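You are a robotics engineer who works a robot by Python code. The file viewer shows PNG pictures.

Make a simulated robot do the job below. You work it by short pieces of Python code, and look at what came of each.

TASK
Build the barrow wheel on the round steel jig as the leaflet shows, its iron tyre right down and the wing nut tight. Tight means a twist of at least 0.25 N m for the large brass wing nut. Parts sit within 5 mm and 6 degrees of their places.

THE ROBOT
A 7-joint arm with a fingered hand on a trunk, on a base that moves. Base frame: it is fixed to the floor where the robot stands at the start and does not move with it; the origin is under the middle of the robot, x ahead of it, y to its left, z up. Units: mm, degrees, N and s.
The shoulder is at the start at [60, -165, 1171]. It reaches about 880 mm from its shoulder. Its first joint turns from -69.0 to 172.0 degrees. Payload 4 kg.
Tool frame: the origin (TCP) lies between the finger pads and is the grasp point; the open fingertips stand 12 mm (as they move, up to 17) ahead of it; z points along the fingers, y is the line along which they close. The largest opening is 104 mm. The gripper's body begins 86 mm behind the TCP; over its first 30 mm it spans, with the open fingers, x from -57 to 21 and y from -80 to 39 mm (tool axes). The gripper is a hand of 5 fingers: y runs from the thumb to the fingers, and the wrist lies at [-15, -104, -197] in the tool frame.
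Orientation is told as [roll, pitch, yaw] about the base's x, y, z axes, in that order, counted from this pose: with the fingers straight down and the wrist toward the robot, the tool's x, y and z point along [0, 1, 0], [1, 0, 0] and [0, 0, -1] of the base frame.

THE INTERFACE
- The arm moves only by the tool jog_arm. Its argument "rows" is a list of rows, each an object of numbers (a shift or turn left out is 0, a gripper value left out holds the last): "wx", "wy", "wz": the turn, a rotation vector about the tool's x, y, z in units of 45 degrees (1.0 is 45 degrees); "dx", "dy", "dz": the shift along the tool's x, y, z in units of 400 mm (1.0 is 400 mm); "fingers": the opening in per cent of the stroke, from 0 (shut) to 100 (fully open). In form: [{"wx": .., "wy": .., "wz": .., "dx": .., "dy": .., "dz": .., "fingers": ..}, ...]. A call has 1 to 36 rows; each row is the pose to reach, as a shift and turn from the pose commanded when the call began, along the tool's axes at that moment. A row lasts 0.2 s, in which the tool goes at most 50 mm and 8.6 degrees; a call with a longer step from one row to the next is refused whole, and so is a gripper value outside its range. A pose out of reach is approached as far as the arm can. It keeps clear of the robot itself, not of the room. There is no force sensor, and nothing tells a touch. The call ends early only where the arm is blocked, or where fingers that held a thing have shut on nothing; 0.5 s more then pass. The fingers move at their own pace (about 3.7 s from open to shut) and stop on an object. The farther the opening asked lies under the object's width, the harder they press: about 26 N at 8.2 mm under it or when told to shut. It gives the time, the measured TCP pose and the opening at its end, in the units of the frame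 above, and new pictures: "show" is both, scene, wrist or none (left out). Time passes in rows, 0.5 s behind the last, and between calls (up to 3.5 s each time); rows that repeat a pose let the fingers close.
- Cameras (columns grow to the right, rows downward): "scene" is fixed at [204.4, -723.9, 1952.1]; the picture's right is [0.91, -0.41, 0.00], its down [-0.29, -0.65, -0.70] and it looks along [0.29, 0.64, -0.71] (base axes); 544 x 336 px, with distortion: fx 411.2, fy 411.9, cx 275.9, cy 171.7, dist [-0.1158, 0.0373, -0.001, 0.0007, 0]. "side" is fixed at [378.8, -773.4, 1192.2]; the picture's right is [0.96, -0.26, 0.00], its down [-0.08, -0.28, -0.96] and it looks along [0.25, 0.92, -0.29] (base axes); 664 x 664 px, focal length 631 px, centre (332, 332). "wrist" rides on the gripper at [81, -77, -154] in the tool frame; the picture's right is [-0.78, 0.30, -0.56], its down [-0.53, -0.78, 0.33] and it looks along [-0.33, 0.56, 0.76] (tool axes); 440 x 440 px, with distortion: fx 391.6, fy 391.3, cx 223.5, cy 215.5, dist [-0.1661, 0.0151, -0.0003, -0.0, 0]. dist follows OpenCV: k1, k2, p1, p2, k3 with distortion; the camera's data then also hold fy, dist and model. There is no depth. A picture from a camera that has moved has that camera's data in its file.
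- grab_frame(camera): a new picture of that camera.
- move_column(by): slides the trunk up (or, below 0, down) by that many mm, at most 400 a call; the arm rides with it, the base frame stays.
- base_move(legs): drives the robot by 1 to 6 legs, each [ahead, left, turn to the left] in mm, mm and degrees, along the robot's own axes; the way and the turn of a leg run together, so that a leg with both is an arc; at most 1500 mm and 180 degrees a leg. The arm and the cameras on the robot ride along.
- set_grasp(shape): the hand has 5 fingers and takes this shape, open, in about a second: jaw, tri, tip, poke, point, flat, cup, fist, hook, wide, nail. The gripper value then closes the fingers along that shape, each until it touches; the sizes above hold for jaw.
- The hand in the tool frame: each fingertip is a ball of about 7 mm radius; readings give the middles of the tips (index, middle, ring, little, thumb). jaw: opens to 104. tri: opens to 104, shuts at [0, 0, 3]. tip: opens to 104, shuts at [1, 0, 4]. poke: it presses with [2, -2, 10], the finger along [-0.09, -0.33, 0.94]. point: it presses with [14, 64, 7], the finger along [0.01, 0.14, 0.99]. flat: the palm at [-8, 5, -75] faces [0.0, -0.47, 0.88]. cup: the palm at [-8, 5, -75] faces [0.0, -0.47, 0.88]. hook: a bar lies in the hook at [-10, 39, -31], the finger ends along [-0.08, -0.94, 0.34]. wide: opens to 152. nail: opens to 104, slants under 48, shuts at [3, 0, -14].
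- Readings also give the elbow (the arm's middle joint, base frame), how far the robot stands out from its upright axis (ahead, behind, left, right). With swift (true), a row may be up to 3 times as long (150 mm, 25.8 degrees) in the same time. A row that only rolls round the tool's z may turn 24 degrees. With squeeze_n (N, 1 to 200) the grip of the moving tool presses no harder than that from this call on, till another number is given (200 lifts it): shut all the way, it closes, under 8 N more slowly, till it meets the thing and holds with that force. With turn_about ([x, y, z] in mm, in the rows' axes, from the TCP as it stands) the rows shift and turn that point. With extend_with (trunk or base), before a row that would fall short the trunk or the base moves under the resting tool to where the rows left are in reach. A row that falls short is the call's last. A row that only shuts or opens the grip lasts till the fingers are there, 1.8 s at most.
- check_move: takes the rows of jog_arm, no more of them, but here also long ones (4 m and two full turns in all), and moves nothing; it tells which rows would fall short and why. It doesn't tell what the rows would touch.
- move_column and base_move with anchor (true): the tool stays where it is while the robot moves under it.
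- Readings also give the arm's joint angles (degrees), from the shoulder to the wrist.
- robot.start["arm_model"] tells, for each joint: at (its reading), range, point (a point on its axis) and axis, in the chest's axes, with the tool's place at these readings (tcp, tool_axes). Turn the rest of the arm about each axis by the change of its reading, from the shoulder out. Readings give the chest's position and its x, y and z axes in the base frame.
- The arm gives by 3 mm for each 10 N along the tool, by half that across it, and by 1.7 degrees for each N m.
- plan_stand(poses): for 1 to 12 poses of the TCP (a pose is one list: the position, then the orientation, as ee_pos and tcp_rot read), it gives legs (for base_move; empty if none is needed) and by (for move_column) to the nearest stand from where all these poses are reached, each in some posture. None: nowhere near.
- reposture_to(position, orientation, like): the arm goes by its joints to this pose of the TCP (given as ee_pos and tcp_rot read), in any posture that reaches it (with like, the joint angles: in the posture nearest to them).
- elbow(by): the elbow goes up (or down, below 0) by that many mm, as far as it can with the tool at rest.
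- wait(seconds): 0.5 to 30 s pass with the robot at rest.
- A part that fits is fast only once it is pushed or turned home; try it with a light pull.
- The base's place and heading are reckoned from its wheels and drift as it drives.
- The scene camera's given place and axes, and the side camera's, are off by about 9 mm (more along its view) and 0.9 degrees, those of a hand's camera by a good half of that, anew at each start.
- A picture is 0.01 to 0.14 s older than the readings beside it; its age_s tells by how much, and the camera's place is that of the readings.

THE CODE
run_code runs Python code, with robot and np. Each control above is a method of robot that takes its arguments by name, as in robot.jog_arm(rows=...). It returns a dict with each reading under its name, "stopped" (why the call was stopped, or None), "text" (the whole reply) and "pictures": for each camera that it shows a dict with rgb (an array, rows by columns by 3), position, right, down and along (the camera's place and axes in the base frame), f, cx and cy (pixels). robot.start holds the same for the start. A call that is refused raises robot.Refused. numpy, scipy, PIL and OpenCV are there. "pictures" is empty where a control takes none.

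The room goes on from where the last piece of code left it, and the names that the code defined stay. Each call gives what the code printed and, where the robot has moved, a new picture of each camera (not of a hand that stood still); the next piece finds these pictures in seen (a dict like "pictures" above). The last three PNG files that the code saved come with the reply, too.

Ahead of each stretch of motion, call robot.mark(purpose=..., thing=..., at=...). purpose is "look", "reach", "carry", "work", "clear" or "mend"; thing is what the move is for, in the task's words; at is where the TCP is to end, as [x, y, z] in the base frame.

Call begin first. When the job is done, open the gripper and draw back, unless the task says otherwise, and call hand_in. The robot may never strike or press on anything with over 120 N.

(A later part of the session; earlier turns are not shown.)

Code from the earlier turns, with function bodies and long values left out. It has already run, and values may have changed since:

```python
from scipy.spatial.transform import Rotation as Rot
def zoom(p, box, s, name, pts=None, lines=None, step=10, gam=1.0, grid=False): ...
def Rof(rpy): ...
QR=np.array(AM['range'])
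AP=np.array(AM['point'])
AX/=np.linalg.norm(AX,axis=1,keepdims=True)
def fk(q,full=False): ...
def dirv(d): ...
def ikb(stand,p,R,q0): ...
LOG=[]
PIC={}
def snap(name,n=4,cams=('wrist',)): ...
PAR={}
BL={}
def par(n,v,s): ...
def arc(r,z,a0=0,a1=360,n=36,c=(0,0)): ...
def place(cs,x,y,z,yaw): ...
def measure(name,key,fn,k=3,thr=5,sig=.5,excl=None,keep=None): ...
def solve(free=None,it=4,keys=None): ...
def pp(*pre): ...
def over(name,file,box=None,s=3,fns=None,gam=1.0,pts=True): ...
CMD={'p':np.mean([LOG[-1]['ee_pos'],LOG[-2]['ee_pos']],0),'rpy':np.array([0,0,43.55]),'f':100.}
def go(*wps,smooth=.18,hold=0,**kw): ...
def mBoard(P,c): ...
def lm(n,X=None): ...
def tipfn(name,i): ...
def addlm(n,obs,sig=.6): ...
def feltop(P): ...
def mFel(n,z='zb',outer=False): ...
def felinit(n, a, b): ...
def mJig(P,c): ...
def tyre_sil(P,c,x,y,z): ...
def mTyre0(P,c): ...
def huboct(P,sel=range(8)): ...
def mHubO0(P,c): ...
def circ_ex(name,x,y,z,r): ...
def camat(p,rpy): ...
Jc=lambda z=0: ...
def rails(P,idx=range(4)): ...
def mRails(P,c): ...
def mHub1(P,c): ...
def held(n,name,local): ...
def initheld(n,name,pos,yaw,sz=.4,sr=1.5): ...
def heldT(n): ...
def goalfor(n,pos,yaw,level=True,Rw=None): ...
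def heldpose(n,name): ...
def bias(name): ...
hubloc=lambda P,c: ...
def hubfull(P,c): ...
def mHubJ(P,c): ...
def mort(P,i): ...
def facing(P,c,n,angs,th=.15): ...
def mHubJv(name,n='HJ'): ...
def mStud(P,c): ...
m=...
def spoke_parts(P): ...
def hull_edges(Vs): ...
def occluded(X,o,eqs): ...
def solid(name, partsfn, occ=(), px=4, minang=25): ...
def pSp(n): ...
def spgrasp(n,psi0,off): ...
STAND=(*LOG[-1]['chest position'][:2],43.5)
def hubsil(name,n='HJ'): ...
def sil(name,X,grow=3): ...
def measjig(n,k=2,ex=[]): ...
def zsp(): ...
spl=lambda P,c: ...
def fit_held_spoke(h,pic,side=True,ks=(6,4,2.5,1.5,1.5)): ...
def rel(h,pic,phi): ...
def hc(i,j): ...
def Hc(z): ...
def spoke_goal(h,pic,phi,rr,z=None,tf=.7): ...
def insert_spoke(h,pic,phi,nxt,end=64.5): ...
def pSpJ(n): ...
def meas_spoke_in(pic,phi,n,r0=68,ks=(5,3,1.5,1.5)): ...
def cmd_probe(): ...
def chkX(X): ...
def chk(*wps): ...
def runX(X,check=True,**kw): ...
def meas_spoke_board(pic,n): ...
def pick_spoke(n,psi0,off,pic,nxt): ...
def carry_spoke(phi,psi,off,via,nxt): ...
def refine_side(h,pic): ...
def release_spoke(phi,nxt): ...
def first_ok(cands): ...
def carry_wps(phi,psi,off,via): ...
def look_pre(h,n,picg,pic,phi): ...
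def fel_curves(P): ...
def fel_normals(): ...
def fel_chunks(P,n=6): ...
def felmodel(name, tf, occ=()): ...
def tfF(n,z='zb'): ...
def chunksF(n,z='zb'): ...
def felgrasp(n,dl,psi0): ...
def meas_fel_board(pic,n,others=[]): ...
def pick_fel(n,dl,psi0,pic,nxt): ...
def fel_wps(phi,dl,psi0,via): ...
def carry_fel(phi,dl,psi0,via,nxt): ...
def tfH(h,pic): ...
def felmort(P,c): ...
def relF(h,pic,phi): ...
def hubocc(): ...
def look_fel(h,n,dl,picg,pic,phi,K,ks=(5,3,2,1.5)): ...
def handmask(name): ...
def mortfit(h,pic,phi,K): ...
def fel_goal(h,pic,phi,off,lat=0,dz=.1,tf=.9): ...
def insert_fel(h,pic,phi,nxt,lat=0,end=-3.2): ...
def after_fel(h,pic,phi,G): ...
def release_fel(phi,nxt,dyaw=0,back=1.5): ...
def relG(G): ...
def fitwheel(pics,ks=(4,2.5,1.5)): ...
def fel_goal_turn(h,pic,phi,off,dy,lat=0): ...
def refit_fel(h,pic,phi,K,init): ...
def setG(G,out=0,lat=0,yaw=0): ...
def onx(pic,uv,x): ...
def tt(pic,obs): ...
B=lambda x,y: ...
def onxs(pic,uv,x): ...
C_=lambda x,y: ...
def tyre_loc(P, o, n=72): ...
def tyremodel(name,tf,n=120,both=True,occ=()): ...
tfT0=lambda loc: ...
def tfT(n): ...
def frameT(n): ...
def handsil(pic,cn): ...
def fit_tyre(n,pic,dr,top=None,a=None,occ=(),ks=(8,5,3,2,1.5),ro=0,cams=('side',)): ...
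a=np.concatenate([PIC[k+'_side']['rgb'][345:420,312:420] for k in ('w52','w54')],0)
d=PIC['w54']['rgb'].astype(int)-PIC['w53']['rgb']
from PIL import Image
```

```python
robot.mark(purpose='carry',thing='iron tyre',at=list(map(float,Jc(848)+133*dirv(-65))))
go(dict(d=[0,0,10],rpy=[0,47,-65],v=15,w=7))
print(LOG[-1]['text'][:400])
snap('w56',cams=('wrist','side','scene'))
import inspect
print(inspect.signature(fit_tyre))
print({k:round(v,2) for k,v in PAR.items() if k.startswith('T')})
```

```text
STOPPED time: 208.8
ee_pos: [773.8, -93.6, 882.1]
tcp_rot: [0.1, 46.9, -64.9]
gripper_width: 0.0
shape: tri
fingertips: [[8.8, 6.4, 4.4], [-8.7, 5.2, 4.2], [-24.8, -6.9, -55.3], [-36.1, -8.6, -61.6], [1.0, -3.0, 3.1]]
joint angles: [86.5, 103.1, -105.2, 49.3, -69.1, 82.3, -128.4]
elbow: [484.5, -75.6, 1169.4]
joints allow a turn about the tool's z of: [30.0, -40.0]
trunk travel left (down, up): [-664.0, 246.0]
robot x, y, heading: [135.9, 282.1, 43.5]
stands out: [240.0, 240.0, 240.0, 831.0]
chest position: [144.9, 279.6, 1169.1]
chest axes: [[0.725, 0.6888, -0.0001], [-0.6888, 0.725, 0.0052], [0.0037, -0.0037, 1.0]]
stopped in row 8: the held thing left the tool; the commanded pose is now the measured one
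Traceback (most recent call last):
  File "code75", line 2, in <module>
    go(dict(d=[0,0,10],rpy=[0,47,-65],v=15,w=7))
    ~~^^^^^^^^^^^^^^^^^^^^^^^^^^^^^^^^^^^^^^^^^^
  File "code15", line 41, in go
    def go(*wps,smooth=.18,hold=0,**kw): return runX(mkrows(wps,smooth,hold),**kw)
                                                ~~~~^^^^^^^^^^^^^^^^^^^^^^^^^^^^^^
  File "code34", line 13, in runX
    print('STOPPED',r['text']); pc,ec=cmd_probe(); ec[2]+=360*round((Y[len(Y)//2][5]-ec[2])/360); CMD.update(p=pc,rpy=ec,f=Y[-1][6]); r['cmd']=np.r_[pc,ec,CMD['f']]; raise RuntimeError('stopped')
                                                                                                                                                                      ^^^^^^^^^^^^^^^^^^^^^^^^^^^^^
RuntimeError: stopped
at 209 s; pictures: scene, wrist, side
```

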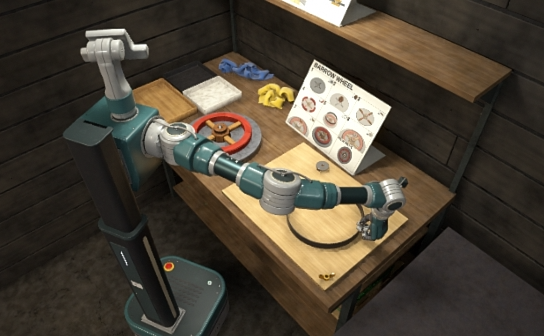

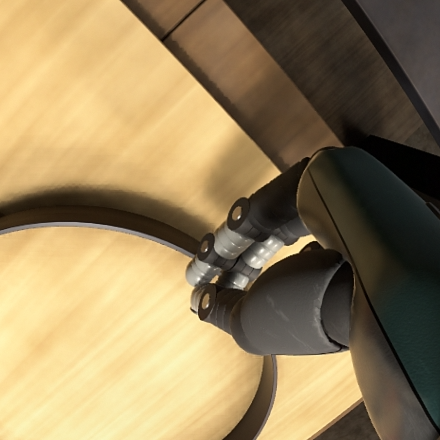

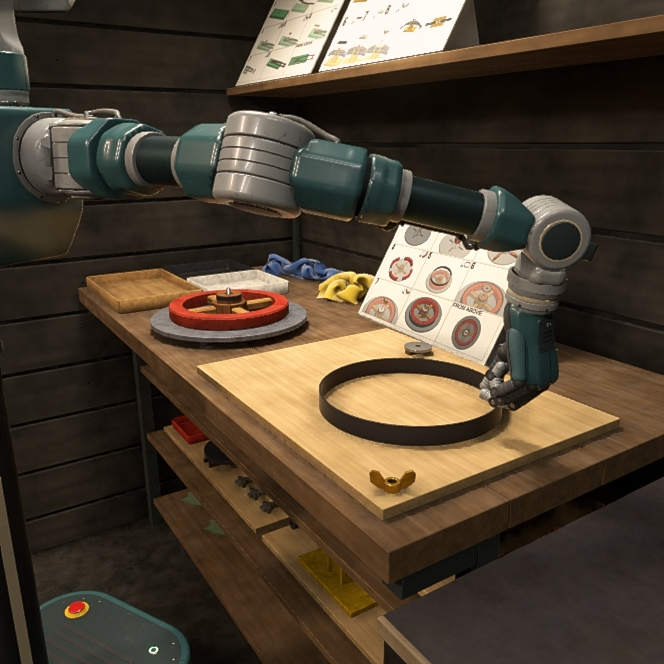

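```python
snap('w56',cams=('wrist','side','scene'))
import inspect
print({k:round(v,2) for k,v in PAR.items() if k.startswith('T') or k.startswith('ty')})
print(CMD, QR, STAND)
q0=np.array(LOG[-1]['joint angles']) if 'joint angles' in LOG[-1] else None
print(LOG[-1].keys())
print(ikb((*STAND,1171),CMD['p'],Rof(CMD['rpy']),q0))
print(AP,AX)
```

```text
<lambda> (loc)
{'T0.x': np.float64(717.7), 'T0.y': np.float64(26.88), 'ty.r': np.float64(133.77), 'ty.h': np.float64(27.77), 'ty.w': np.float64(2.53)}
{'p': array([774.55, -93.47, 882.83]), 'rpy': array([  0.15,  46.85, -64.81]), 'f': np.float64(0.0)} [[ -66.  170.]
 [ -23.  147.]
 [-147.  147.]
 [   2.  144.]
 [-164.  164.]
 [-115.  115.]
 [-172.  172.]] (142.6, 283.5, 43.5)
dict_keys(['stopped', 'text', 'time', 'ee_pos', 'tcp_rot', 'gripper_width', 'shape', 'fingertips', 'joint angles', 'elbow', "joints allow a turn about the tool's z of", 'trunk travel left (down, up)', 'robot x, y, heading', 'stands out', 'chest position', 'chest axes', 'stopped in row 8', 'pictures', 'cmd'])
(array([  32.91,  100.09,  -79.43,   45.01,  -41.05,   73.65, -137.3 ]), np.float64(0.011182910622664856))
[[  58.8  -90.6    0.3]
 [  58.8 -160.6    0.6]
 [  53.9 -262.5    1.5]
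 [  60.  -501.    13.2]
 [ 145.  -461.3   59. ]
 [ 305.6 -341.6  143.9]
 [ 338.8 -341.9  100.1]] [[ 0.   -1.    0.  ]
 [-0.1  -0.   -0.99]
 [-0.05 -1.    0.01]
 [-0.48  0.03  0.87]
 [ 0.74  0.55  0.39]
 [-0.44  0.83 -0.34]
 [ 0.6  -0.01 -0.8 ]]
at 209 s; pictures: none, as the robot has not moved
```

```python
import dis
print([k for k in PAR if k.startswith('w54') or k.startswith('w56')], [k for k in PAR if 'Ty' in k or 'TY' in k or k.startswith('t')][:30])
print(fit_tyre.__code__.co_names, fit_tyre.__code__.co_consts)
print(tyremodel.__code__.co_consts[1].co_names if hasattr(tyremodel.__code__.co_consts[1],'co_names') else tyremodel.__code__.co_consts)
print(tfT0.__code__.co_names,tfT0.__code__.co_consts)
print(list(BL.keys())[-12:])
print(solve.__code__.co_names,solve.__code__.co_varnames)
print(fk(q0,full=True))
```

```text
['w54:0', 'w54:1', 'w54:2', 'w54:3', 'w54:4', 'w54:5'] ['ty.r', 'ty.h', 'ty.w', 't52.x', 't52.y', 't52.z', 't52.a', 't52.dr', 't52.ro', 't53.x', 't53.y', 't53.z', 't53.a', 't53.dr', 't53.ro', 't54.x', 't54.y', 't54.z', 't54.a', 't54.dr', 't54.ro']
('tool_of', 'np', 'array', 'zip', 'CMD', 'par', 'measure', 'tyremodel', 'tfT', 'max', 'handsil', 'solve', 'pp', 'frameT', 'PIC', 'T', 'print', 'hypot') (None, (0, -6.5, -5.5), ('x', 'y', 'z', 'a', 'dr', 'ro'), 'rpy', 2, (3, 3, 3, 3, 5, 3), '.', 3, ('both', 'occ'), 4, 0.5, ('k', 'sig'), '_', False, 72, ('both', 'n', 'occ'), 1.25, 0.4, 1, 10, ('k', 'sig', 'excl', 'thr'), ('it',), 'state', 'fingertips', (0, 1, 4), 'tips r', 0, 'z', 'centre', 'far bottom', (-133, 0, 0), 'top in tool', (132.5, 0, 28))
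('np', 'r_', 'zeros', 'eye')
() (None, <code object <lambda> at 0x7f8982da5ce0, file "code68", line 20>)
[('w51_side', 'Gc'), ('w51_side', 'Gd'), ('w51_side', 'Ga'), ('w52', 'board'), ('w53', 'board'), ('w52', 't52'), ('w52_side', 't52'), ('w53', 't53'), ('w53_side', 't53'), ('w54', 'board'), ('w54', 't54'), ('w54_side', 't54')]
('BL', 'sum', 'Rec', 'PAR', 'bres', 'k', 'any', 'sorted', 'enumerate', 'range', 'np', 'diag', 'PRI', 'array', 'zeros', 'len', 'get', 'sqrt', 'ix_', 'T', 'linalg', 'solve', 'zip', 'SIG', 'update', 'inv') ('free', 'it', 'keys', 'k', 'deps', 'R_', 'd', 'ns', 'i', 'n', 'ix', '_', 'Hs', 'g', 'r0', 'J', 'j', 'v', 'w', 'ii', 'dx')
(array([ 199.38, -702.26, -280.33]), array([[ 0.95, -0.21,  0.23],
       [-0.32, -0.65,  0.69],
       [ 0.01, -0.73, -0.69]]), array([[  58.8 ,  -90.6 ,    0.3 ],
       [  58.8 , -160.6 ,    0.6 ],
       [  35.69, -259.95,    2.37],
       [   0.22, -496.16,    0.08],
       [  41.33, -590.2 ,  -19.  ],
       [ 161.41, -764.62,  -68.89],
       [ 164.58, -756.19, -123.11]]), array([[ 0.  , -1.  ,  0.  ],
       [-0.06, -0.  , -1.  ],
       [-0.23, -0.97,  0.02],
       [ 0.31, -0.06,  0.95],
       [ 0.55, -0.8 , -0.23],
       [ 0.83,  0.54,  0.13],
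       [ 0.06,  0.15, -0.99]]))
at 209 s; pictures: none, as the robot has not moved
```

```python
par('T1.x',717.7,10); par('T1.y',26.9,10)
def tfT1(loc): return lambda P: loc(P)+np.array([P['T1.x'],P['T1.y'],P['zb']])
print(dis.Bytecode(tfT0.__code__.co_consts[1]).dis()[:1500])
m=tyremodel('w56',tfT1)
print(type(m))
over('w56','a.png',None,2,fns=[m,mBoard])
over('w56_side','b.png',(300,330,540,470),4,fns=[tyremodel('w56_side',tfT1)])
```

```text
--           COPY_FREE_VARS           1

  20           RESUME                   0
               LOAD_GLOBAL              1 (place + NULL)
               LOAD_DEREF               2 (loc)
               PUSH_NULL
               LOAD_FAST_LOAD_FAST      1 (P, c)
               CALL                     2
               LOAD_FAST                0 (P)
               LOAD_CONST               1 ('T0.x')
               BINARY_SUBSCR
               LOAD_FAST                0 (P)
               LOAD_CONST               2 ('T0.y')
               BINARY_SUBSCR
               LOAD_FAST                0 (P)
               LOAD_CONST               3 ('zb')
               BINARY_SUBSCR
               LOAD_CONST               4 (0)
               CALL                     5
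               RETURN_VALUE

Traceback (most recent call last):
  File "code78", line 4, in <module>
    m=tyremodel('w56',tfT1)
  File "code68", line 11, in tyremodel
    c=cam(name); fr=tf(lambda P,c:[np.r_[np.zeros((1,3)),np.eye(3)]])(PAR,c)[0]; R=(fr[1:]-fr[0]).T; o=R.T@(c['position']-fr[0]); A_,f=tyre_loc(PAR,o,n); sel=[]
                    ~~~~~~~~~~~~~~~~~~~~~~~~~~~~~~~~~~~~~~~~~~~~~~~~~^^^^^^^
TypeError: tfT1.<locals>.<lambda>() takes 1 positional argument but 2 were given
at 209 s; pictures: none, as the robot has not moved
```

```python
def tfT1(loc): return lambda P,c: place(loc(P,c),P['T1.x'],P['T1.y'],P['zb'],0)
for k in (3,2): measure('w56','board',mBoard,k=k); solve(['w56:'])
for k in (10,6,3,2,1.5):
    measure('w56','T1',tyremodel('w56',tfT1,both=k<3),k=k,excl=None); solve(['T1.'])
pp('T1.')
over('w56','a.png',None,2,fns=[tyremodel('w56',tfT1),mBoard])
over('w56_side','b.png',(300,330,540,470),4,fns=[tyremodel('w56_side',tfT1)])
```

```text
T1.x=716.87(0.09)  T1.y=26.56(0.11)
at 209 s; pictures: a.png, b.png
```

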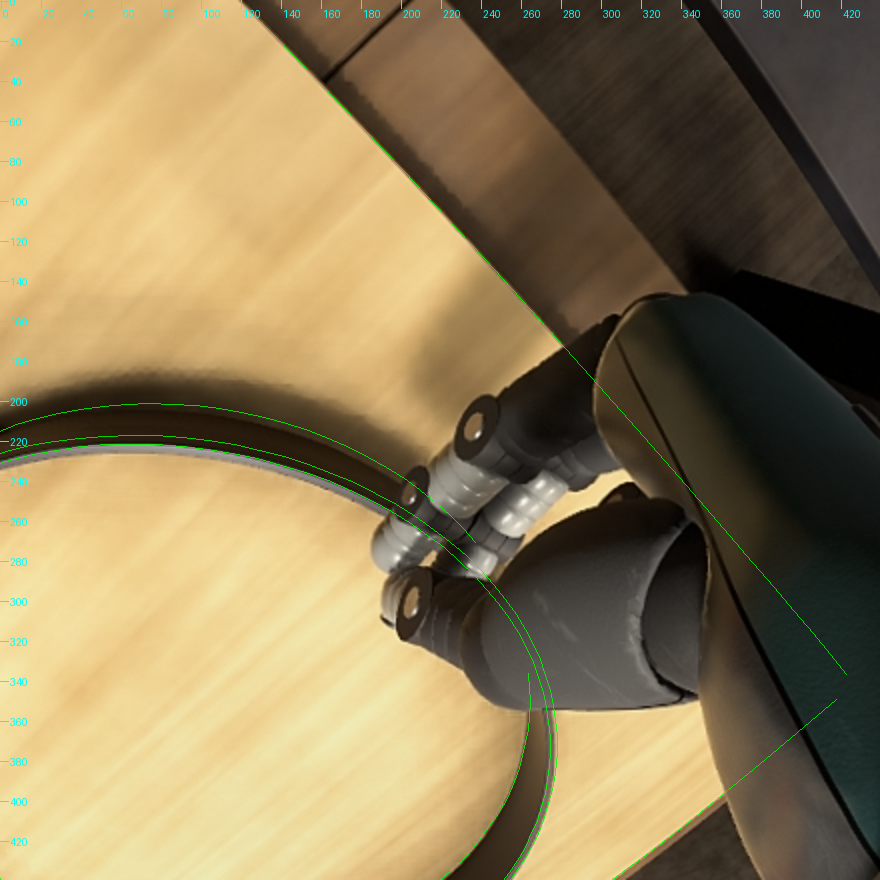

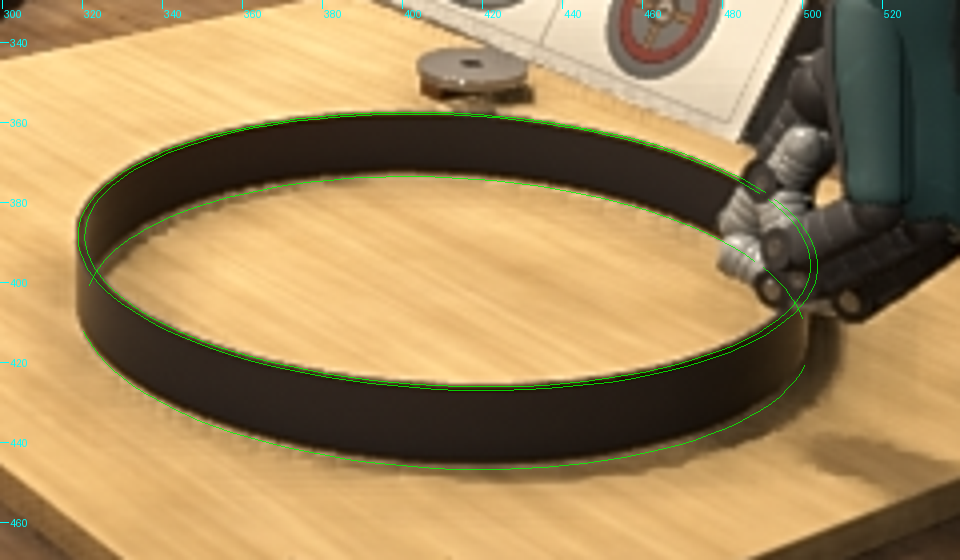

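```python
PAR['T1.x']=713.7; PAR['T1.y']=27.5
hs=None
try:
    hs=handsil('w56','w56'); print(type(hs))
except Exception as ex_: print(ex_)
exh=lambda uv: (uv[:,0]>180)&(uv[:,1]>225)&(uv[:,1]<360)
for k in (2,2,1.5,1.5):
    measure('w56','T1',tyremodel('w56',tfT1),k=k,excl=hs); 
    measure('w56_side','T1',tyremodel('w56_side',tfT1,both=False),k=k,excl=handsil('w56','w56_side'),sig=1,thr=10); solve(['T1.'])
pp('T1.')
over('w56','a.png',None,2,fns=[tyremodel('w56',tfT1),mBoard])
over('w56_side','b.png',(300,330,540,470),4,fns=[tyremodel('w56_side',tfT1)])
```

```text
'w56_w56'
Traceback (most recent call last):
  File "code80", line 9, in <module>
    measure('w56_side','T1',tyremodel('w56_side',tfT1,both=False),k=k,excl=handsil('w56','w56_side'),sig=1,thr=10); solve(['T1.'])
                                                                           ~~~~~~~^^^^^^^^^^^^^^^^^^
  File "code71", line 14, in handsil
    return sil(pic+'_'+cn,X,1)
  File "code26", line 5, in sil
    q=proj(cam(name),np.concatenate(X) if isinstance(X,list) else X); q=np.concatenate([q+grow*np.array(d) for d in [(1,0),(0,1),(-1,0),(0,-1)]]); return cv2.convexHull(q.astype(np.float32))[:,0]
           ~~~^^^^^^
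  File "code14", line 14, in cam
    P=PAR if P is None else P; c=PIC[name]
                                 ~~~^^^^^^
KeyError: 'w56_w56_side'
at 209 s; pictures: none, as the robot has not moved
```

```python
PAR['T1.x']=713.7; PAR['T1.y']=27.5
for k in (2,2,1.5,1.5):
    measure('w56','T1',tyremodel('w56',tfT1),k=k); 
    measure('w56_side','T1',tyremodel('w56_side',tfT1,both=False),k=k,excl=[handsil('w56','side')],sig=1,thr=10); solve(['T1.'])
pp('T1.')
over('w56','a.png',None,2,fns=[tyremodel('w56',tfT1),mBoard])
over('w56_side','b.png',(300,330,540,470),4,fns=[tyremodel('w56_side',tfT1)])
```

```text
T1.x=715.14(0.07)  T1.y=28.49(0.08)
at 209 s; pictures: a.png, b.png
```

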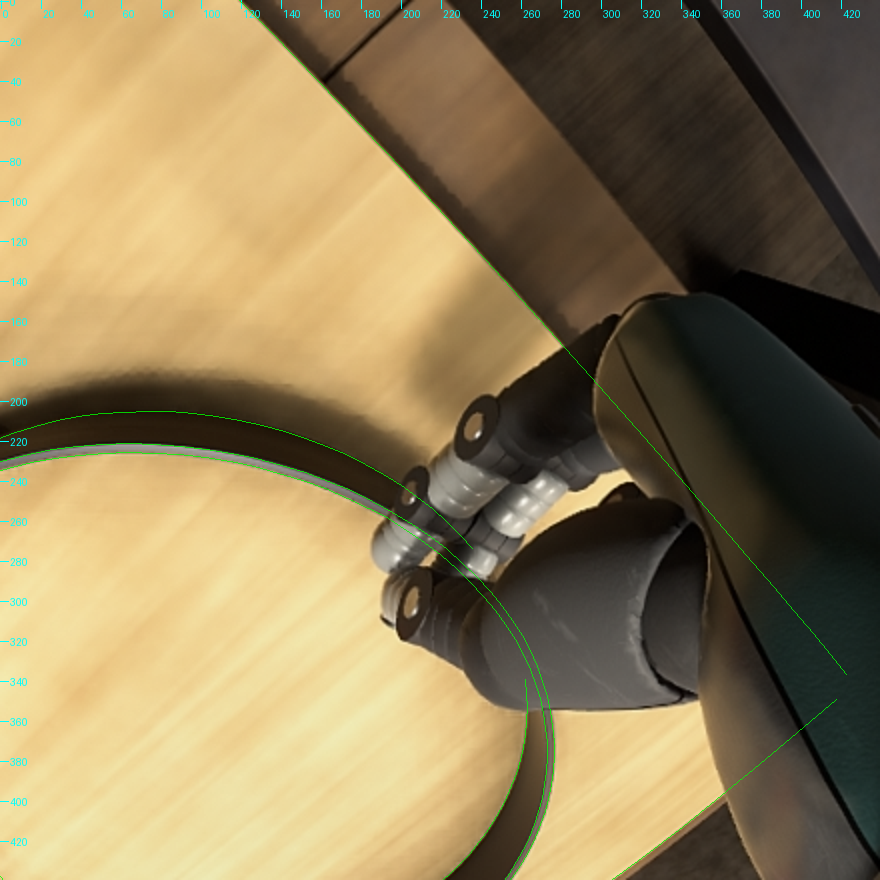

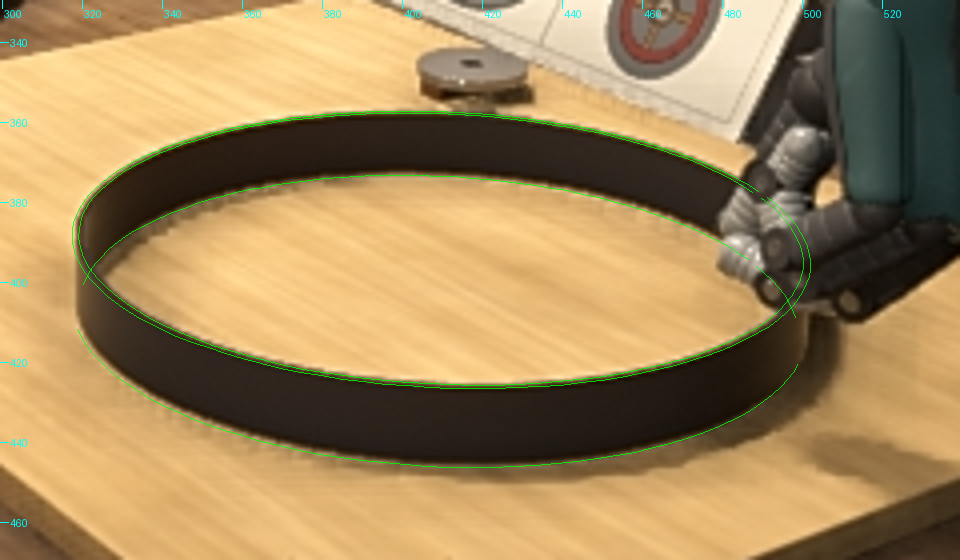

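```python
def rowsfor(poses):
    Rc=Rof(CMD['rpy']); rows=[]
    for p,e in poses:
        d=Rc.T@(np.array(p)-CMD['p'])/400; w=np.degrees(Rot.from_matrix(Rc.T@Rof(e)).as_rotvec())/45
        rows.append(dict(dx=d[0],dy=d[1],dz=d[2],wx=w[0],wy=w[1],wz=w[2]))
    return [{k:float(v) for k,v in r.items()} for r in rows]
def typose(C,z0,az,tau,s=1,lean=22,hg=15,lift=0):
    er=dirv(az); ez=np.array([0,0,1.]); t=np.radians(tau)
    H=np.array([C[0],C[1],z0])-133.8*er
    xr=np.cos(t)*er+np.sin(t)*ez; zr=-np.sin(t)*er+np.cos(t)*ez
    mid=H+266.3*xr+hg*zr+lift*ez
    e=np.array([0,s*(lean-tau),az if s>0 else az-180.])
    return mid-Rof(e)@np.array([0,1,3.5]),e
C1=np.array([PAR['T1.x'],PAR['T1.y']]); CJ=Jc(0)[:2]
print(dirv(10),typose(C1,814.1,-65,0))
ps=[typose(C1,814.1,-20,t) for t in (0,15,30,45,60,68)]
r=robot.check_move(rows=rowsfor(ps)); print(r['text']); print(r.keys())
```

```text
[0.98 0.17 0.  ] (array([771.3 , -91.95, 832.72]), array([  0,  22, -65]))
would fall short: row 5, 6 (row 5: joint 2, 4, 5 at its end (1 is at the shoulder); short by 10.0 mm and 2.0 degrees; the last pose is in reach with the trunk moved by 150.0 mm; with extend_with the robot looks for a place from which the rows are in reach)
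fingertips at the last pose, as now bent (base frame): [[677.0, 52.0, 1070.0], [670.0, 35.0, 1069.0], [617.0, 38.0, 1101.0], [607.0, 29.0, 1105.0], [667.0, 47.0, 1064.0]]
dict_keys(['stopped', 'text', 'would fall short', 'fingertips at the last pose, as now bent (base frame)', 'pictures'])
at 209 s; pictures: scene, wrist, side
```

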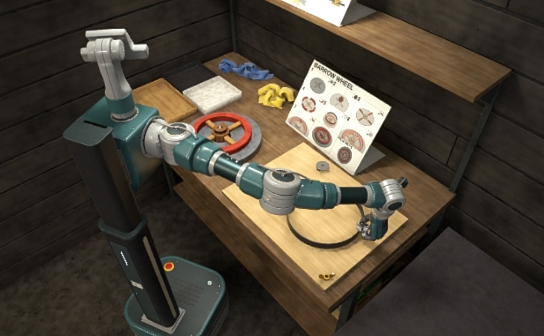

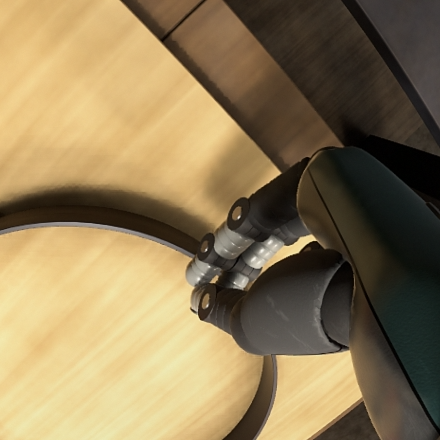

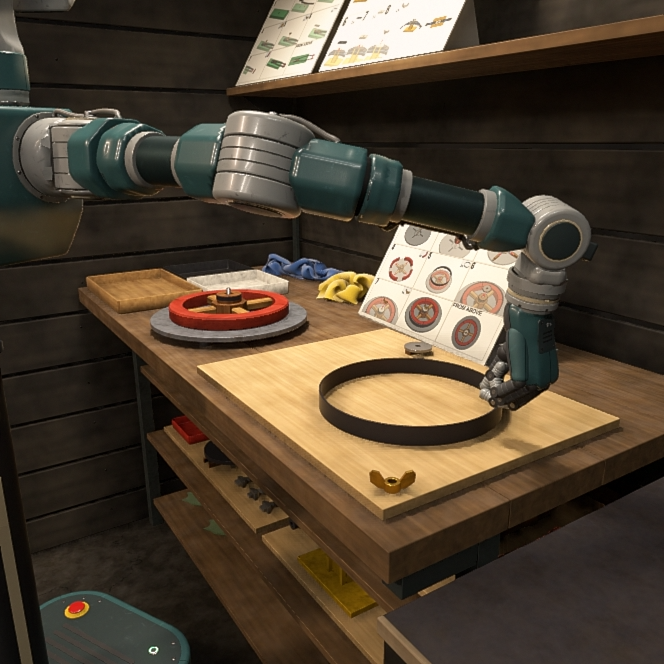

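```python
import time,re
def short(ps,dz=0):
    ps=[(np.array(p)-[0,0,dz],e) for p,e in ps]
    try: r=robot.check_move(rows=rowsfor(ps))
    except robot.Refused as e_: return 'REF '+str(e_)[:60]
    t=r['text'].split('\n')[0]
    return t
t0=time.time()
for dz in (0,100):
  for s in (1,-1):
    for yaw in (-110,-90,-65,-40,-20,0,20,40):
        az=yaw if s>0 else yaw+180
        ps=[typose(C1,814.1,az,t,s) for t in (0,15,30,45,60,68)]+[typose(C1,814.1,az,68,s,lift=40)]
        print(dz,s,yaw,short(ps,dz)[:130])
print(time.time()-t0)
```

```text
0 1 -110 every row is in reach
0 1 -90 every row is in reach
0 1 -65 every row is in reach
0 1 -40 would fall short: row 6, 7 (row 6: joint 4, 5 at its end (1 is at the shoulder); short by 39.0 mm and 8.0 degrees; the last pose i
0 1 -20 would fall short: row 5, 6, 7 (row 5: joint 2, 4, 5 at its end (1 is at the shoulder); short by 10.0 mm and 2.0 degrees; the last 
0 1 0 would fall short: row 5, 6, 7 (row 5: joint 2 at its end (1 is at the shoulder); short by 28.0 mm and 6.0 degrees; another posture
0 1 20 would fall short: row 1, 5 (row 1: joint 7 at its end (1 is at the shoulder); short by 17.0 mm and 8.0 degrees; another posture of
0 1 40 would fall short: row 1, 2, 3, 4, 5, 6, 7 (row 1: joint 7 at its end (1 is at the shoulder); short by 61.0 mm and 30.0 degrees; an
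0 -1 -110 would fall short: row 3, 4, 5, 6, 7 (row 3: joint 3, 6 at its end (1 is at the shoulder); short by 29.0 mm and 6.0 degrees; anothe
0 -1 -90 every row is in reach
0 -1 -65 every row is in reach
0 -1 -40 would fall short: row 2, 3 (row 2: joint 4 at its end (1 is at the shoulder); short by 47.0 mm and 11.0 degrees; another posture o
0 -1 -20 would fall short: row 2, 3, 4, 5, 6, 7 (row 2: joint 4, 7 at its end (1 is at the shoulder); short by 68.0 mm and 15.0 degrees; an
0 -1 0 would fall short: row 3, 4, 5, 6, 7 (row 3: joint 2 at its end (1 is at the shoulder); short by 41.0 mm and 9.0 degrees; another p
0 -1 20 would fall short: row 3, 4, 5, 6, 7 (row 3: joint 2 at its end (1 is at the shoulder); short by 17.0 mm and 4.0 degrees; another p
0 -1 40 would fall short: row 1, 2, 3, 4, 5, 6, 7 (row 1: joint 7 at its end (1 is at the shoulder); short by 78.0 mm and 54.0 degrees; an
100 1 -110 every row is in reach
100 1 -90 every row is in reach
100 1 -65 every row is in reach
100 1 -40 would fall short: row 7 (row 7: joint 4, 5, 6 at its end (1 is at the shoulder); short by 37.0 mm and 0.0 degrees; the last pose i
100 1 -20 would fall short: row 6, 7 (row 6: joint 4 at its end (1 is at the shoulder); short by 14.0 mm and 3.0 degrees; the last pose is i
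100 1 0 every row is in reach
100 1 20 would fall short: row 1, 2, 4, 5, 6, 7 (row 1: joint 7 at its end (1 is at the shoulder); short by 29.0 mm and 11.0 degrees; anoth
100 1 40 would fall short: row 1, 2, 3, 4, 5, 6, 7 (row 1: joint 3, 7 at its end (1 is at the shoulder); short by 85.0 mm and 35.0 degrees;
100 -1 -110 every row is in reach
100 -1 -90 every row is in reach
100 -1 -65 every row is in reach
100 -1 -40 would fall short: row 1, 4 (row 1: joint 5 at its end (1 is at the shoulder); short by 52.0 mm and 12.0 degrees; another posture o
100 -1 -20 would fall short: row 1, 2 (row 1: joint 1, 7 at its end (1 is at the shoulder); short by 37.0 mm and 10.0 degrees; another postur
100 -1 0 would fall short: row 1, 2 (row 1: joint 1, 7 at its end (1 is at the shoulder); short by 27.0 mm and 9.0 degrees; another posture
100 -1 20 every row is in reach
100 -1 40 would fall short: row 1, 2, 3, 4, 5, 6, 7 (row 1: joint 7 at its end (1 is at the shoulder); short by 106.0 mm and 56.0 degrees; a
24.130786418914795
at 209 s; pictures: scene, wrist, side
```

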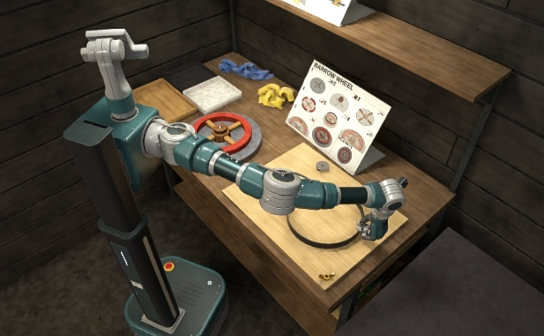

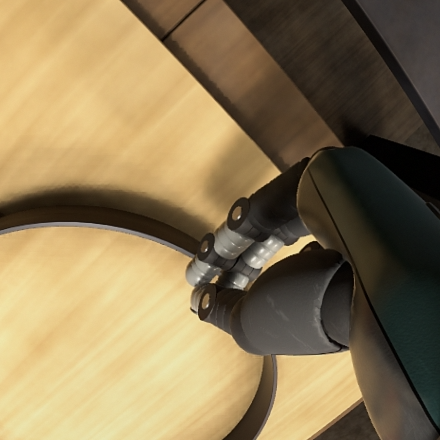

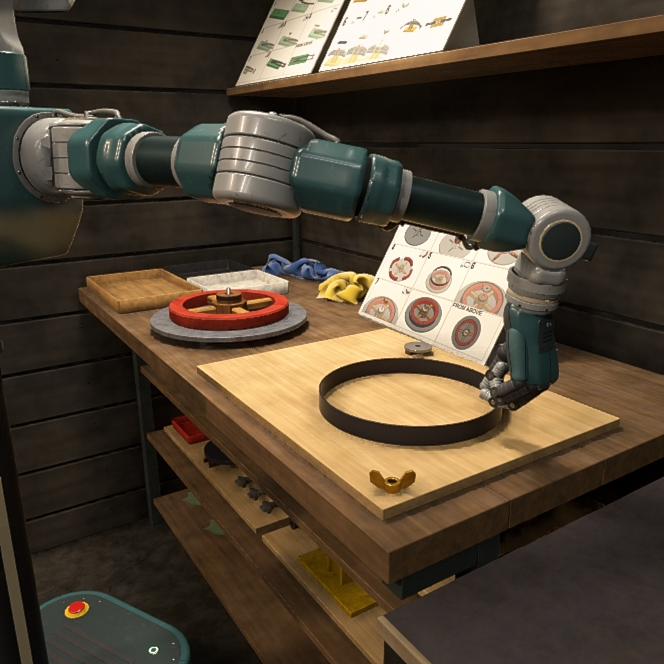

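```python
SH=np.array([297,207.])
def wrist_of(p,e): return np.array(p)+Rof(e)@np.array([-15,-104,-197.])
def transit(a,b,n=8,bow=0):
    wa,wb=wrist_of(*a),wrist_of(*b); out=[]
    ra,rb=np.linalg.norm(wa[:2]-SH),np.linalg.norm(wb[:2]-SH)
    aa,ab=[np.degrees(np.arctan2(*(w_[:2]-SH)[::-1])) for w_ in (wa,wb)]
    for t in np.linspace(0,1,n+1)[1:]:
        e=a[1]+(b[1]-a[1])*t; r_=ra+(rb-ra)*t+bow*np.sin(np.pi*t)
        w_=np.r_[SH,0]+r_*dirv(aa+(ab-aa)*t); w_[2]=wa[2]+(wb[2]-wa[2])*t
        out.append((w_-Rof(e)@np.array([-15,-104,-197.]),e))
    return out
for dz in (0,):
  for az0 in (-75,):
    for az1 in (-110,-90,-65,-40,-20,0,20,40,60,80,100):
        ps=[typose(C1,814.1,az0,t) for t in (0,15,30,45,60,68)]+[typose(C1,814.1,az0,68,lift=40)]
        b=typose(CJ,825,az1,68,lift=30)
        ps+=transit(ps[-1],b)+[typose(CJ,825,az1,t) for t in (68,60,45,30,15,2)]
        print(dz,az0,az1,np.round(wrist_of(*b)),short(ps,dz)[:150])
```

```text
0 -75 -110 [ 603.  835. 1171.] would fall short: row 9, 10, 11, 12, 13, 14, 15, 16, 17, 18, 19, 20, 21 (row 9: joint 2, 6 at its end (1 is at the shoulder); short by 19.0 mm and 2.0
0 -75 -90 [ 512.  846. 1171.] would fall short: row 9, 10, 11, 12, 13, 14, 15, 16, 17, 18, 19, 20 (row 9: joint 2, 6 at its end (1 is at the shoulder); short by 20.0 mm and 1.0 deg
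0 -75 -65 [ 401.  815. 1171.] would fall short: row 9, 10, 11, 12, 13, 14, 15, 16, 17, 18, 19, 20 (row 9: joint 2, 6 at its end (1 is at the shoulder); short by 14.0 mm and 0.0 deg
0 -75 -40 [ 314.  740. 1171.] would fall short: row 9, 10, 11, 12, 13, 14, 15, 16, 17, 18, 19, 20 (row 9: joint 2, 6 at its end (1 is at the shoulder); short by 7.0 mm and 0.0 degr
0 -75 -20 [ 272.  658. 1171.] would fall short: row 10, 11, 12, 13, 14, 15, 16, 17, 18, 19, 20, 21 (row 10: joint 2, 6 at its end (1 is at the shoulder); short by 73.0 mm and 7.0 d
0 -75 0 [ 262.  566. 1171.] would fall short: row 10, 11, 12, 13, 14, 15, 16, 17, 18, 19, 20, 21 (row 10: joint 2, 6 at its end (1 is at the shoulder); short by 49.0 mm and 6.0 d
0 -75 20 [ 283.  476. 1171.] would fall short: row 11, 12, 13, 14, 15, 16, 17, 18, 19, 20, 21 (row 11: joint 2, 6 at its end (1 is at the shoulder); short by 74.0 mm and 13.0 degr
0 -75 40 [ 333.  399. 1171.] would fall short: row 13, 14, 15, 16, 17, 20, 21 (row 13: joint 2, 4 at its end (1 is at the shoulder); short by 36.0 mm and 7.0 degrees; another post
0 -75 60 [ 407.  344. 1171.] would fall short: row 12, 13, 14, 15, 16, 17, 18, 20, 21 (row 12: joint 4 at its end (1 is at the shoulder); short by 16.0 mm and 4.0 degrees; another
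0 -75 80 [ 495.  317. 1171.] would fall short: row 12, 13, 14, 15, 16, 17, 18, 20, 21 (row 12: joint 2, 5 at its end (1 is at the shoulder); short by 51.0 mm and 13.0 degrees; ano
0 -75 100 [ 588.  323. 1171.] would fall short: row 11, 12, 13, 14, 15, 16, 17, 18, 19, 20, 21 (row 11: joint 5 at its end (1 is at the shoulder); short by 28.0 mm and 7.0 degrees;
at 209 s; pictures: scene, wrist, side
```

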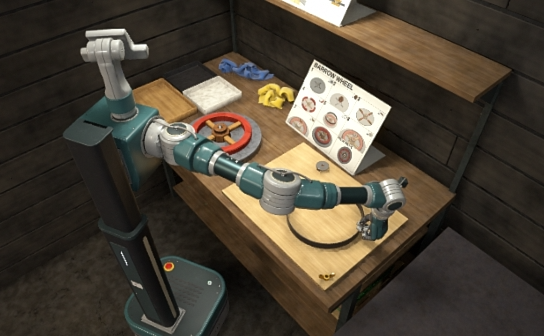

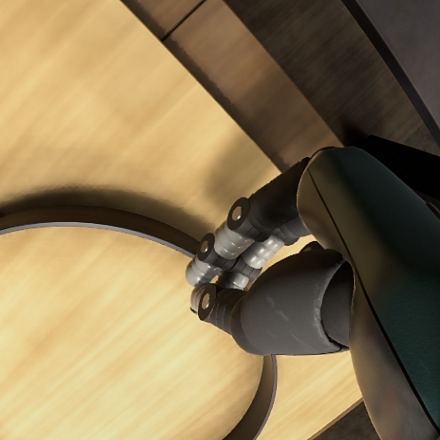

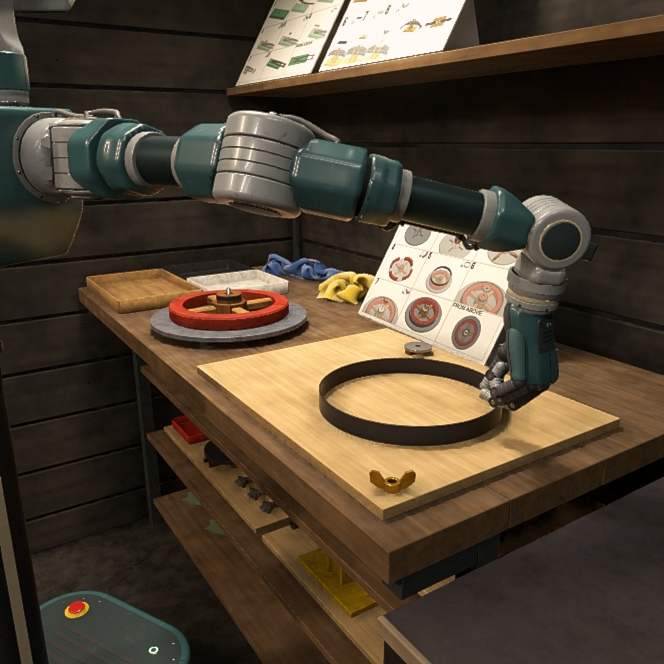

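```python
def brief(t):
    m=re.search(r'row ([\d, ]+) \(row \d+: ([^(;]*)',t)
    return 'OK' if t.startswith('every') else (m.group(1)+' | '+m.group(2) if m else t[:100])
for dz in (100,200):
  for s,y0_,ys in ((1,-75,(-65,-30,0,20,40,60)),(1,0,(0,20,40,60)),(-1,-75,(-110,-90,-65,-40,-20,0,20))):
    for y1 in ys:
        az0=y0_+(0 if s>0 else 180); az1=y1+(0 if s>0 else 180)
        ps=[typose(C1,814.1,az0,t,s) for t in (0,15,30,45,60,68)]+[typose(C1,814.1,az0,68,s,lift=40)]
        b=typose(CJ,825,az1,68,s,lift=30)
        ps+=transit(ps[-1],b)+[typose(CJ,825,az1,t,s) for t in (68,60,45,30,15,2)]
        print(dz,s,y0_,y1,np.round(wrist_of(*b)),brief(short(ps,dz)))
```

```text
100 1 -75 -65 [ 401.  815. 1171.] 10, 11, 12, 13, 14, 15, 16, 17, 18, 19, 20, 21 | joint 2, 6 at its end 
100 1 -75 -30 [ 290.  701. 1171.] 10, 11, 12, 13, 14, 15, 16, 17, 18, 19, 20, 21 | joint 2, 6 at its end 
100 1 -75 0 [ 262.  566. 1171.] 10, 11, 12, 13, 14, 15, 16, 17, 18, 19, 20, 21 | joint 2, 6 at its end 
100 1 -75 20 [ 283.  476. 1171.] 10, 11, 12, 13, 14, 15, 16, 17, 18, 19, 20, 21 | joint 2, 6 at its end 
100 1 -75 40 [ 333.  399. 1171.] 12, 13, 14, 15, 16, 17, 18, 19, 20, 21 | joint 2, 6 at its end 
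100 1 -75 60 [ 407.  344. 1171.] 13, 14, 15, 16, 17, 18, 19, 20, 21 | joint 2, 4, 5 at its end 
100 1 0 0 [ 262.  566. 1171.] 9, 10, 11, 12, 13, 14, 15, 16, 17, 18, 19, 20, 21 | joint 2, 7 at its end 
100 1 0 20 [ 283.  476. 1171.] 9, 10, 11, 12, 13, 14, 15, 16, 17, 18, 19, 20, 21 | joint 2, 7 at its end 
100 1 0 40 [ 333.  399. 1171.] 9, 10, 11, 12, 13, 14, 15, 16, 17, 18, 19, 20, 21 | joint 2, 4, 7 at its end 
100 1 0 60 [ 407.  344. 1171.] 10, 11, 12, 13, 14, 15, 16, 17, 18, 19, 20, 21 | joint 2, 4, 7 at its end 
100 -1 -75 -110 [ 472.  474. 1322.] 20, 21 | joint 6 at its end 
100 -1 -75 -90 [ 512.  462. 1322.] 20, 21 | joint 2, 6 at its end 
100 -1 -75 -65 [ 564.  467. 1322.] 21 | joint 2, 6 at its end 
100 -1 -75 -40 [ 608.  493. 1322.] OK
100 -1 -75 -20 [ 634.  526. 1322.] OK
100 -1 -75 0 [ 646.  566. 1322.] OK
100 -1 -75 20 [ 644.  608. 1322.] OK
200 1 -75 -65 [ 401.  815. 1171.] 6, 9, 10, 11, 12, 13, 14, 15, 16, 17, 18, 19, 20, 21 | joint 1 at its end 
200 1 -75 -30 [ 290.  701. 1171.] 6, 9, 10, 11, 12, 13, 14, 15, 16, 17, 18, 19, 20, 21 | joint 1 at its end 
200 1 -75 0 [ 262.  566. 1171.] 6, 9, 10, 11, 12, 13, 14, 15, 16, 17, 18, 19, 20, 21 | joint 1 at its end 
200 1 -75 20 [ 283.  476. 1171.] 6, 10, 11, 12, 13, 14, 15, 16, 17, 18, 19, 20, 21 | joint 1 at its end 
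200 1 -75 40 [ 333.  399. 1171.] 6, 10, 11, 12, 13, 14, 15, 16, 17, 18, 19, 20, 21 | joint 1 at its end 
200 1 -75 60 [ 407.  344. 1171.] 6, 12, 13, 14, 15, 16, 17, 18, 19, 20, 21 | joint 1 at its end 
200 1 0 0 [ 262.  566. 1171.] 1, 3, 5, 6, 7, 8, 9, 10, 11, 12, 13, 14, 15, 16, 17, 18, 19, 20, 21 | joint 7 at its end 
200 1 0 20 [ 283.  476. 1171.] 1, 3, 5, 6, 7, 8, 9, 10, 11, 12, 13, 14, 15, 16, 17, 18, 19, 20, 21 | joint 7 at its end 
200 1 0 40 [ 333.  399. 1171.] 1, 3, 5, 6, 7, 8, 9, 10, 11, 12, 13, 14, 15, 16, 17, 18, 19, 20, 21 | joint 7 at its end 
200 1 0 60 [ 407.  344. 1171.] 1, 3, 5, 6, 7, 8, 9, 10, 11, 12, 13, 14, 15, 16, 17, 18, 19, 20, 21 | joint 7 at its end 
200 -1 -75 -110 [ 472.  474. 1322.] 20, 21 | the arm is stretched
200 -1 -75 -90 [ 512.  462. 1322.] 20, 21 | the arm is stretched
200 -1 -75 -65 [ 564.  467. 1322.] 20, 21 | joint 2 at its end 
200 -1 -75 -40 [ 608.  493. 1322.] 21 | joint 2 at its end 
200 -1 -75 -20 [ 634.  526. 1322.] OK
200 -1 -75 0 [ 646.  566. 1322.] OK
200 -1 -75 20 [ 644.  608. 1322.] OK
at 209 s; pictures: scene, wrist, side
```

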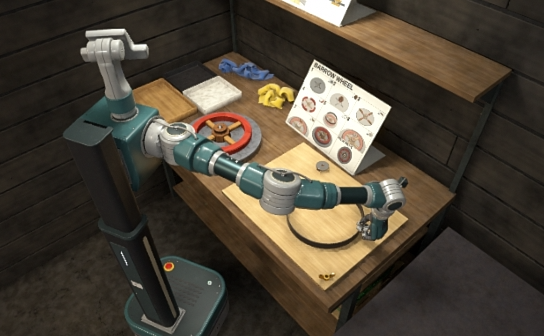

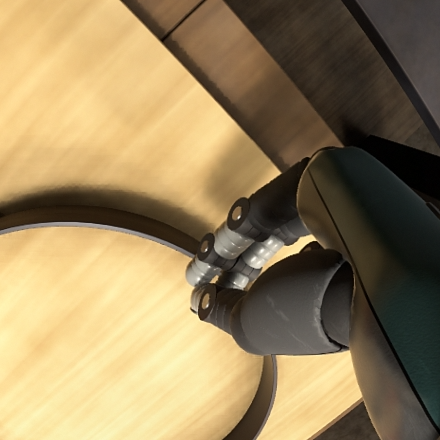

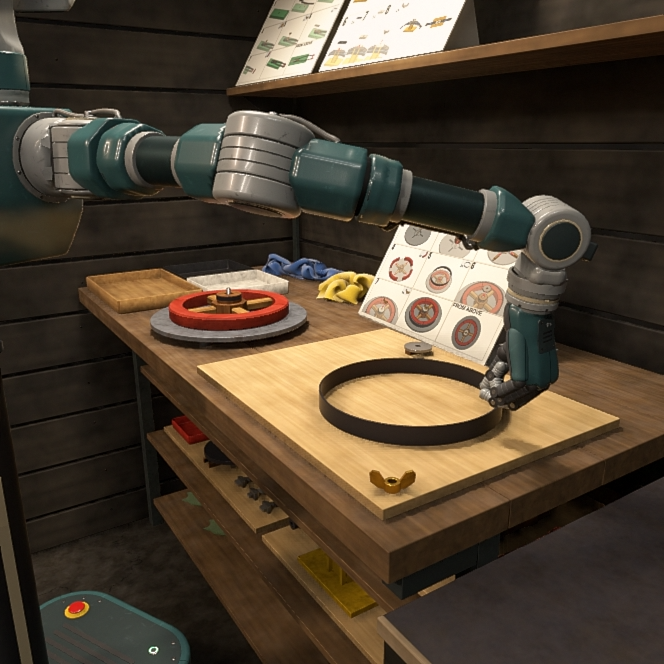

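```python
for dz in (0,50):
  for s,y0_,ys in ((-1,-80,(-20,0,20)),(-1,-70,(-20,0,20))):
    for y1 in ys:
        az0=y0_+(0 if s>0 else 180); az1=y1+(0 if s>0 else 180)
        ps=[typose(C1,814.1,az0,0,s,lift=40)]+[typose(C1,814.1,az0,t,s) for t in (0,8,15,22,30,38,45,52,60,68)]+[typose(C1,814.1,az0,68,s,lift=40)]
        b=typose(CJ,825,az1,68,s,lift=30)
        ps+=transit(ps[-1],b)+[typose(CJ,825,az1,t,s) for t in (68,60,52,45,38,30,22,15,8,2)]
        print(dz,s,y0_,y1,np.round(wrist_of(*b)),brief(short(ps,dz)))
```

```text
0 -1 -80 -20 [ 634.  526. 1322.] 24, 25, 26, 27, 28, 29, 30 | joint 1, 2 at its end 
0 -1 -80 0 [ 646.  566. 1322.] 24, 25, 26, 27, 28, 29, 30 | joint 1, 2 at its end 
0 -1 -80 20 [ 644.  608. 1322.] 20, 21, 22, 25, 26, 27, 28, 29, 30 | joint 1, 2 at its end 
0 -1 -70 -20 [ 634.  526. 1322.] 24, 25, 26, 27, 28, 29, 30 | joint 1, 2 at its end 
0 -1 -70 0 [ 646.  566. 1322.] 24, 25, 26, 27, 28, 29, 30 | joint 1, 2 at its end 
0 -1 -70 20 [ 644.  608. 1322.] 20, 21, 22, 25, 26, 27, 28, 29, 30 | joint 1, 2 at its end 
50 -1 -80 -20 [ 634.  526. 1322.] OK
50 -1 -80 0 [ 646.  566. 1322.] OK
50 -1 -80 20 [ 644.  608. 1322.] OK
50 -1 -70 -20 [ 634.  526. 1322.] OK
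50 -1 -70 0 [ 646.  566. 1322.] OK
50 -1 -70 20 [ 644.  608. 1322.] OK
at 209 s; pictures: scene, wrist, side
```

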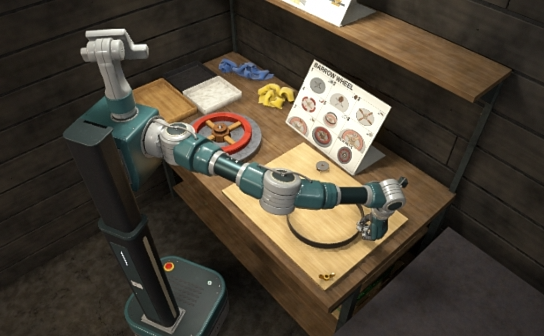

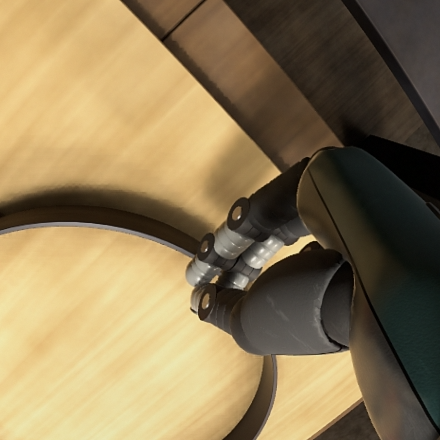

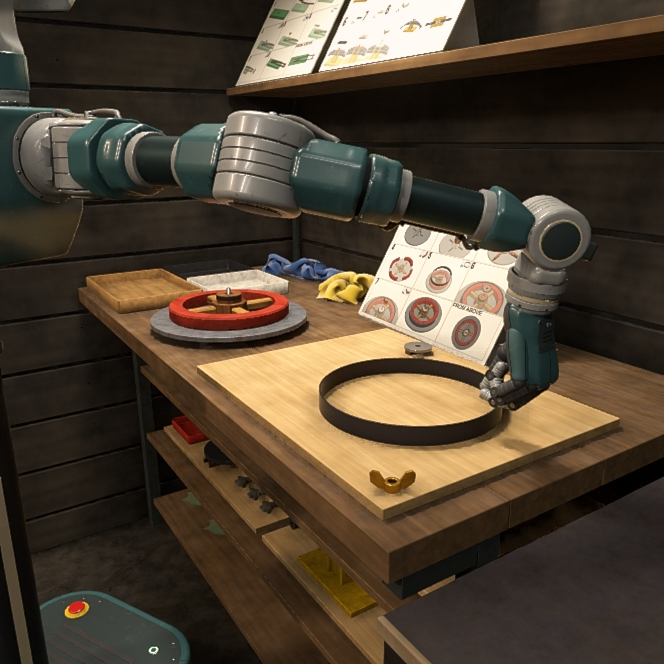

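```python
Y0=-73; AZ0=Y0+180
g,eg=typose(C1,PAR['zb'],AZ0,0,-1,hg=15.5)
print(g,eg)
robot.mark(purpose='mend',thing='iron tyre',at=list(map(float,g)))
r=robot.move_column(by=80); LOG.append(r)
pc,ec=cmd_probe(); print(pc,ec,r['ee_pos'],r['tcp_rot'],r['chest position']); CMD.update(p=pc,rpy=ec); r['cmd']=np.r_[pc,ec,CMD['f']]
print(chk(dict(p=g+[0,0,34],rpy=eg,f=28,w=38)))
```

```text
[675.75 157.34 832.49] [  0. -22. -73.]
[774.47 -93.43 962.92] [  0.16  46.85 -64.81] [774.3, -94.1, 961.2] [0.0, 46.9, -64.9] [144.2, 277.6, 1248.2]
every row is in reach
True
at 210 s; pictures: scene, wrist, side
```

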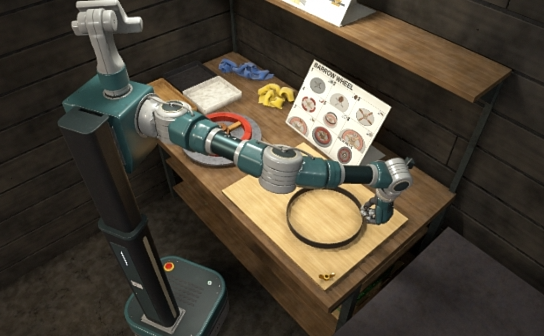

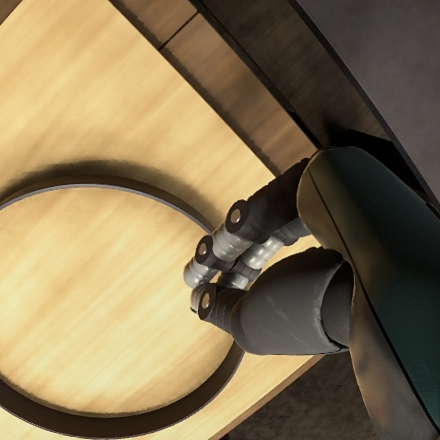

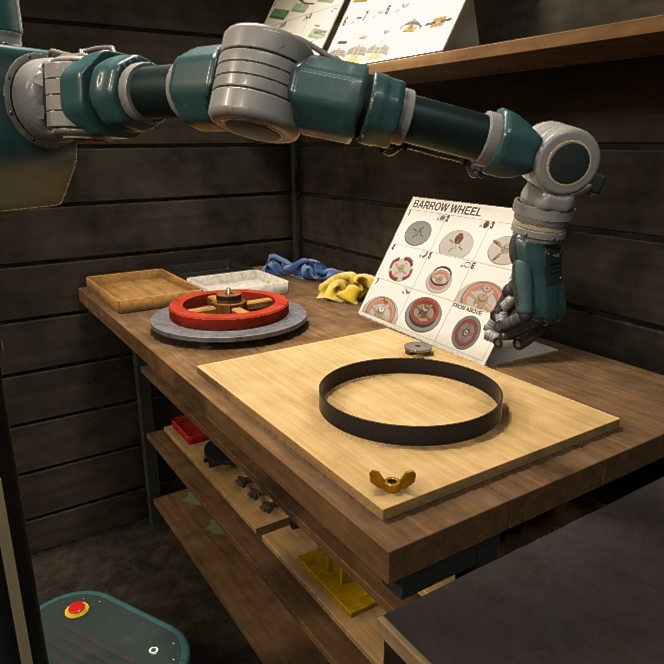

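```python
snap('w57',cams=('wrist','side','scene'))
def fullpath(y1,first=True):
    az1=y1+180
    ps=[typose(C1,814.1,AZ0,0,-1,lift=34)]+[typose(C1,814.1,AZ0,t,-1) for t in (0,8,15,22,30,38,45,52,60,68)]+[typose(C1,814.1,AZ0,68,-1,lift=40)]
    b=typose(CJ,825,az1,68,-1,lift=30)
    return ps+transit(ps[-1],b)+[typose(CJ,825,az1,t,-1) for t in (68,60,52,45,38,30,22,15,8,2)]
res_={y1:brief(short(fullpath(y1))) for y1 in (-30,-15,0,15)}
print(res_)
if res_[0]=='OK':
    go(dict(p=g+[0,0,34],rpy=eg,f=28,w=38))
    snap('w58',cams=('wrist','side','scene'))
    print(LOG[-1]['text'][:420])
```

```text
{-30: 'OK', -15: 'OK', 0: 'OK', 15: 'OK'}
t 213.8 cmd [675.75 157.34 866.49   0.   -22.   -73.    28.  ] err [-0.15 -0.14  0.71] [-0.1  0.2  0.1] w 30.6 q [62.2, 71.8, -102.5, 110.9, -130.5, 115.1, -15.2]
time: 213.8
ee_pos: [675.6, 157.2, 867.2]
tcp_rot: [-0.1, -21.8, -72.9]
gripper_width: 30.6
shape: tri
fingertips: [[9.1, 20.4, 3.5], [-9.0, 20.9, 4.3], [-25.0, -6.5, -55.4], [-37.1, -9.1, -62.0], [0.5, -21.8, 3.4]]
joint angles: [62.2, 71.8, -102.5, 110.9, -130.5, 115.1, -15.2]
elbow: [595.0, 50.9, 1191.5]
joints allow a turn about the tool's z of: [210.0, -60.0]
trunk travel left (down, up): [-744.0, 166.0]
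robot x
at 214 s; pictures: scene, wrist, side
```

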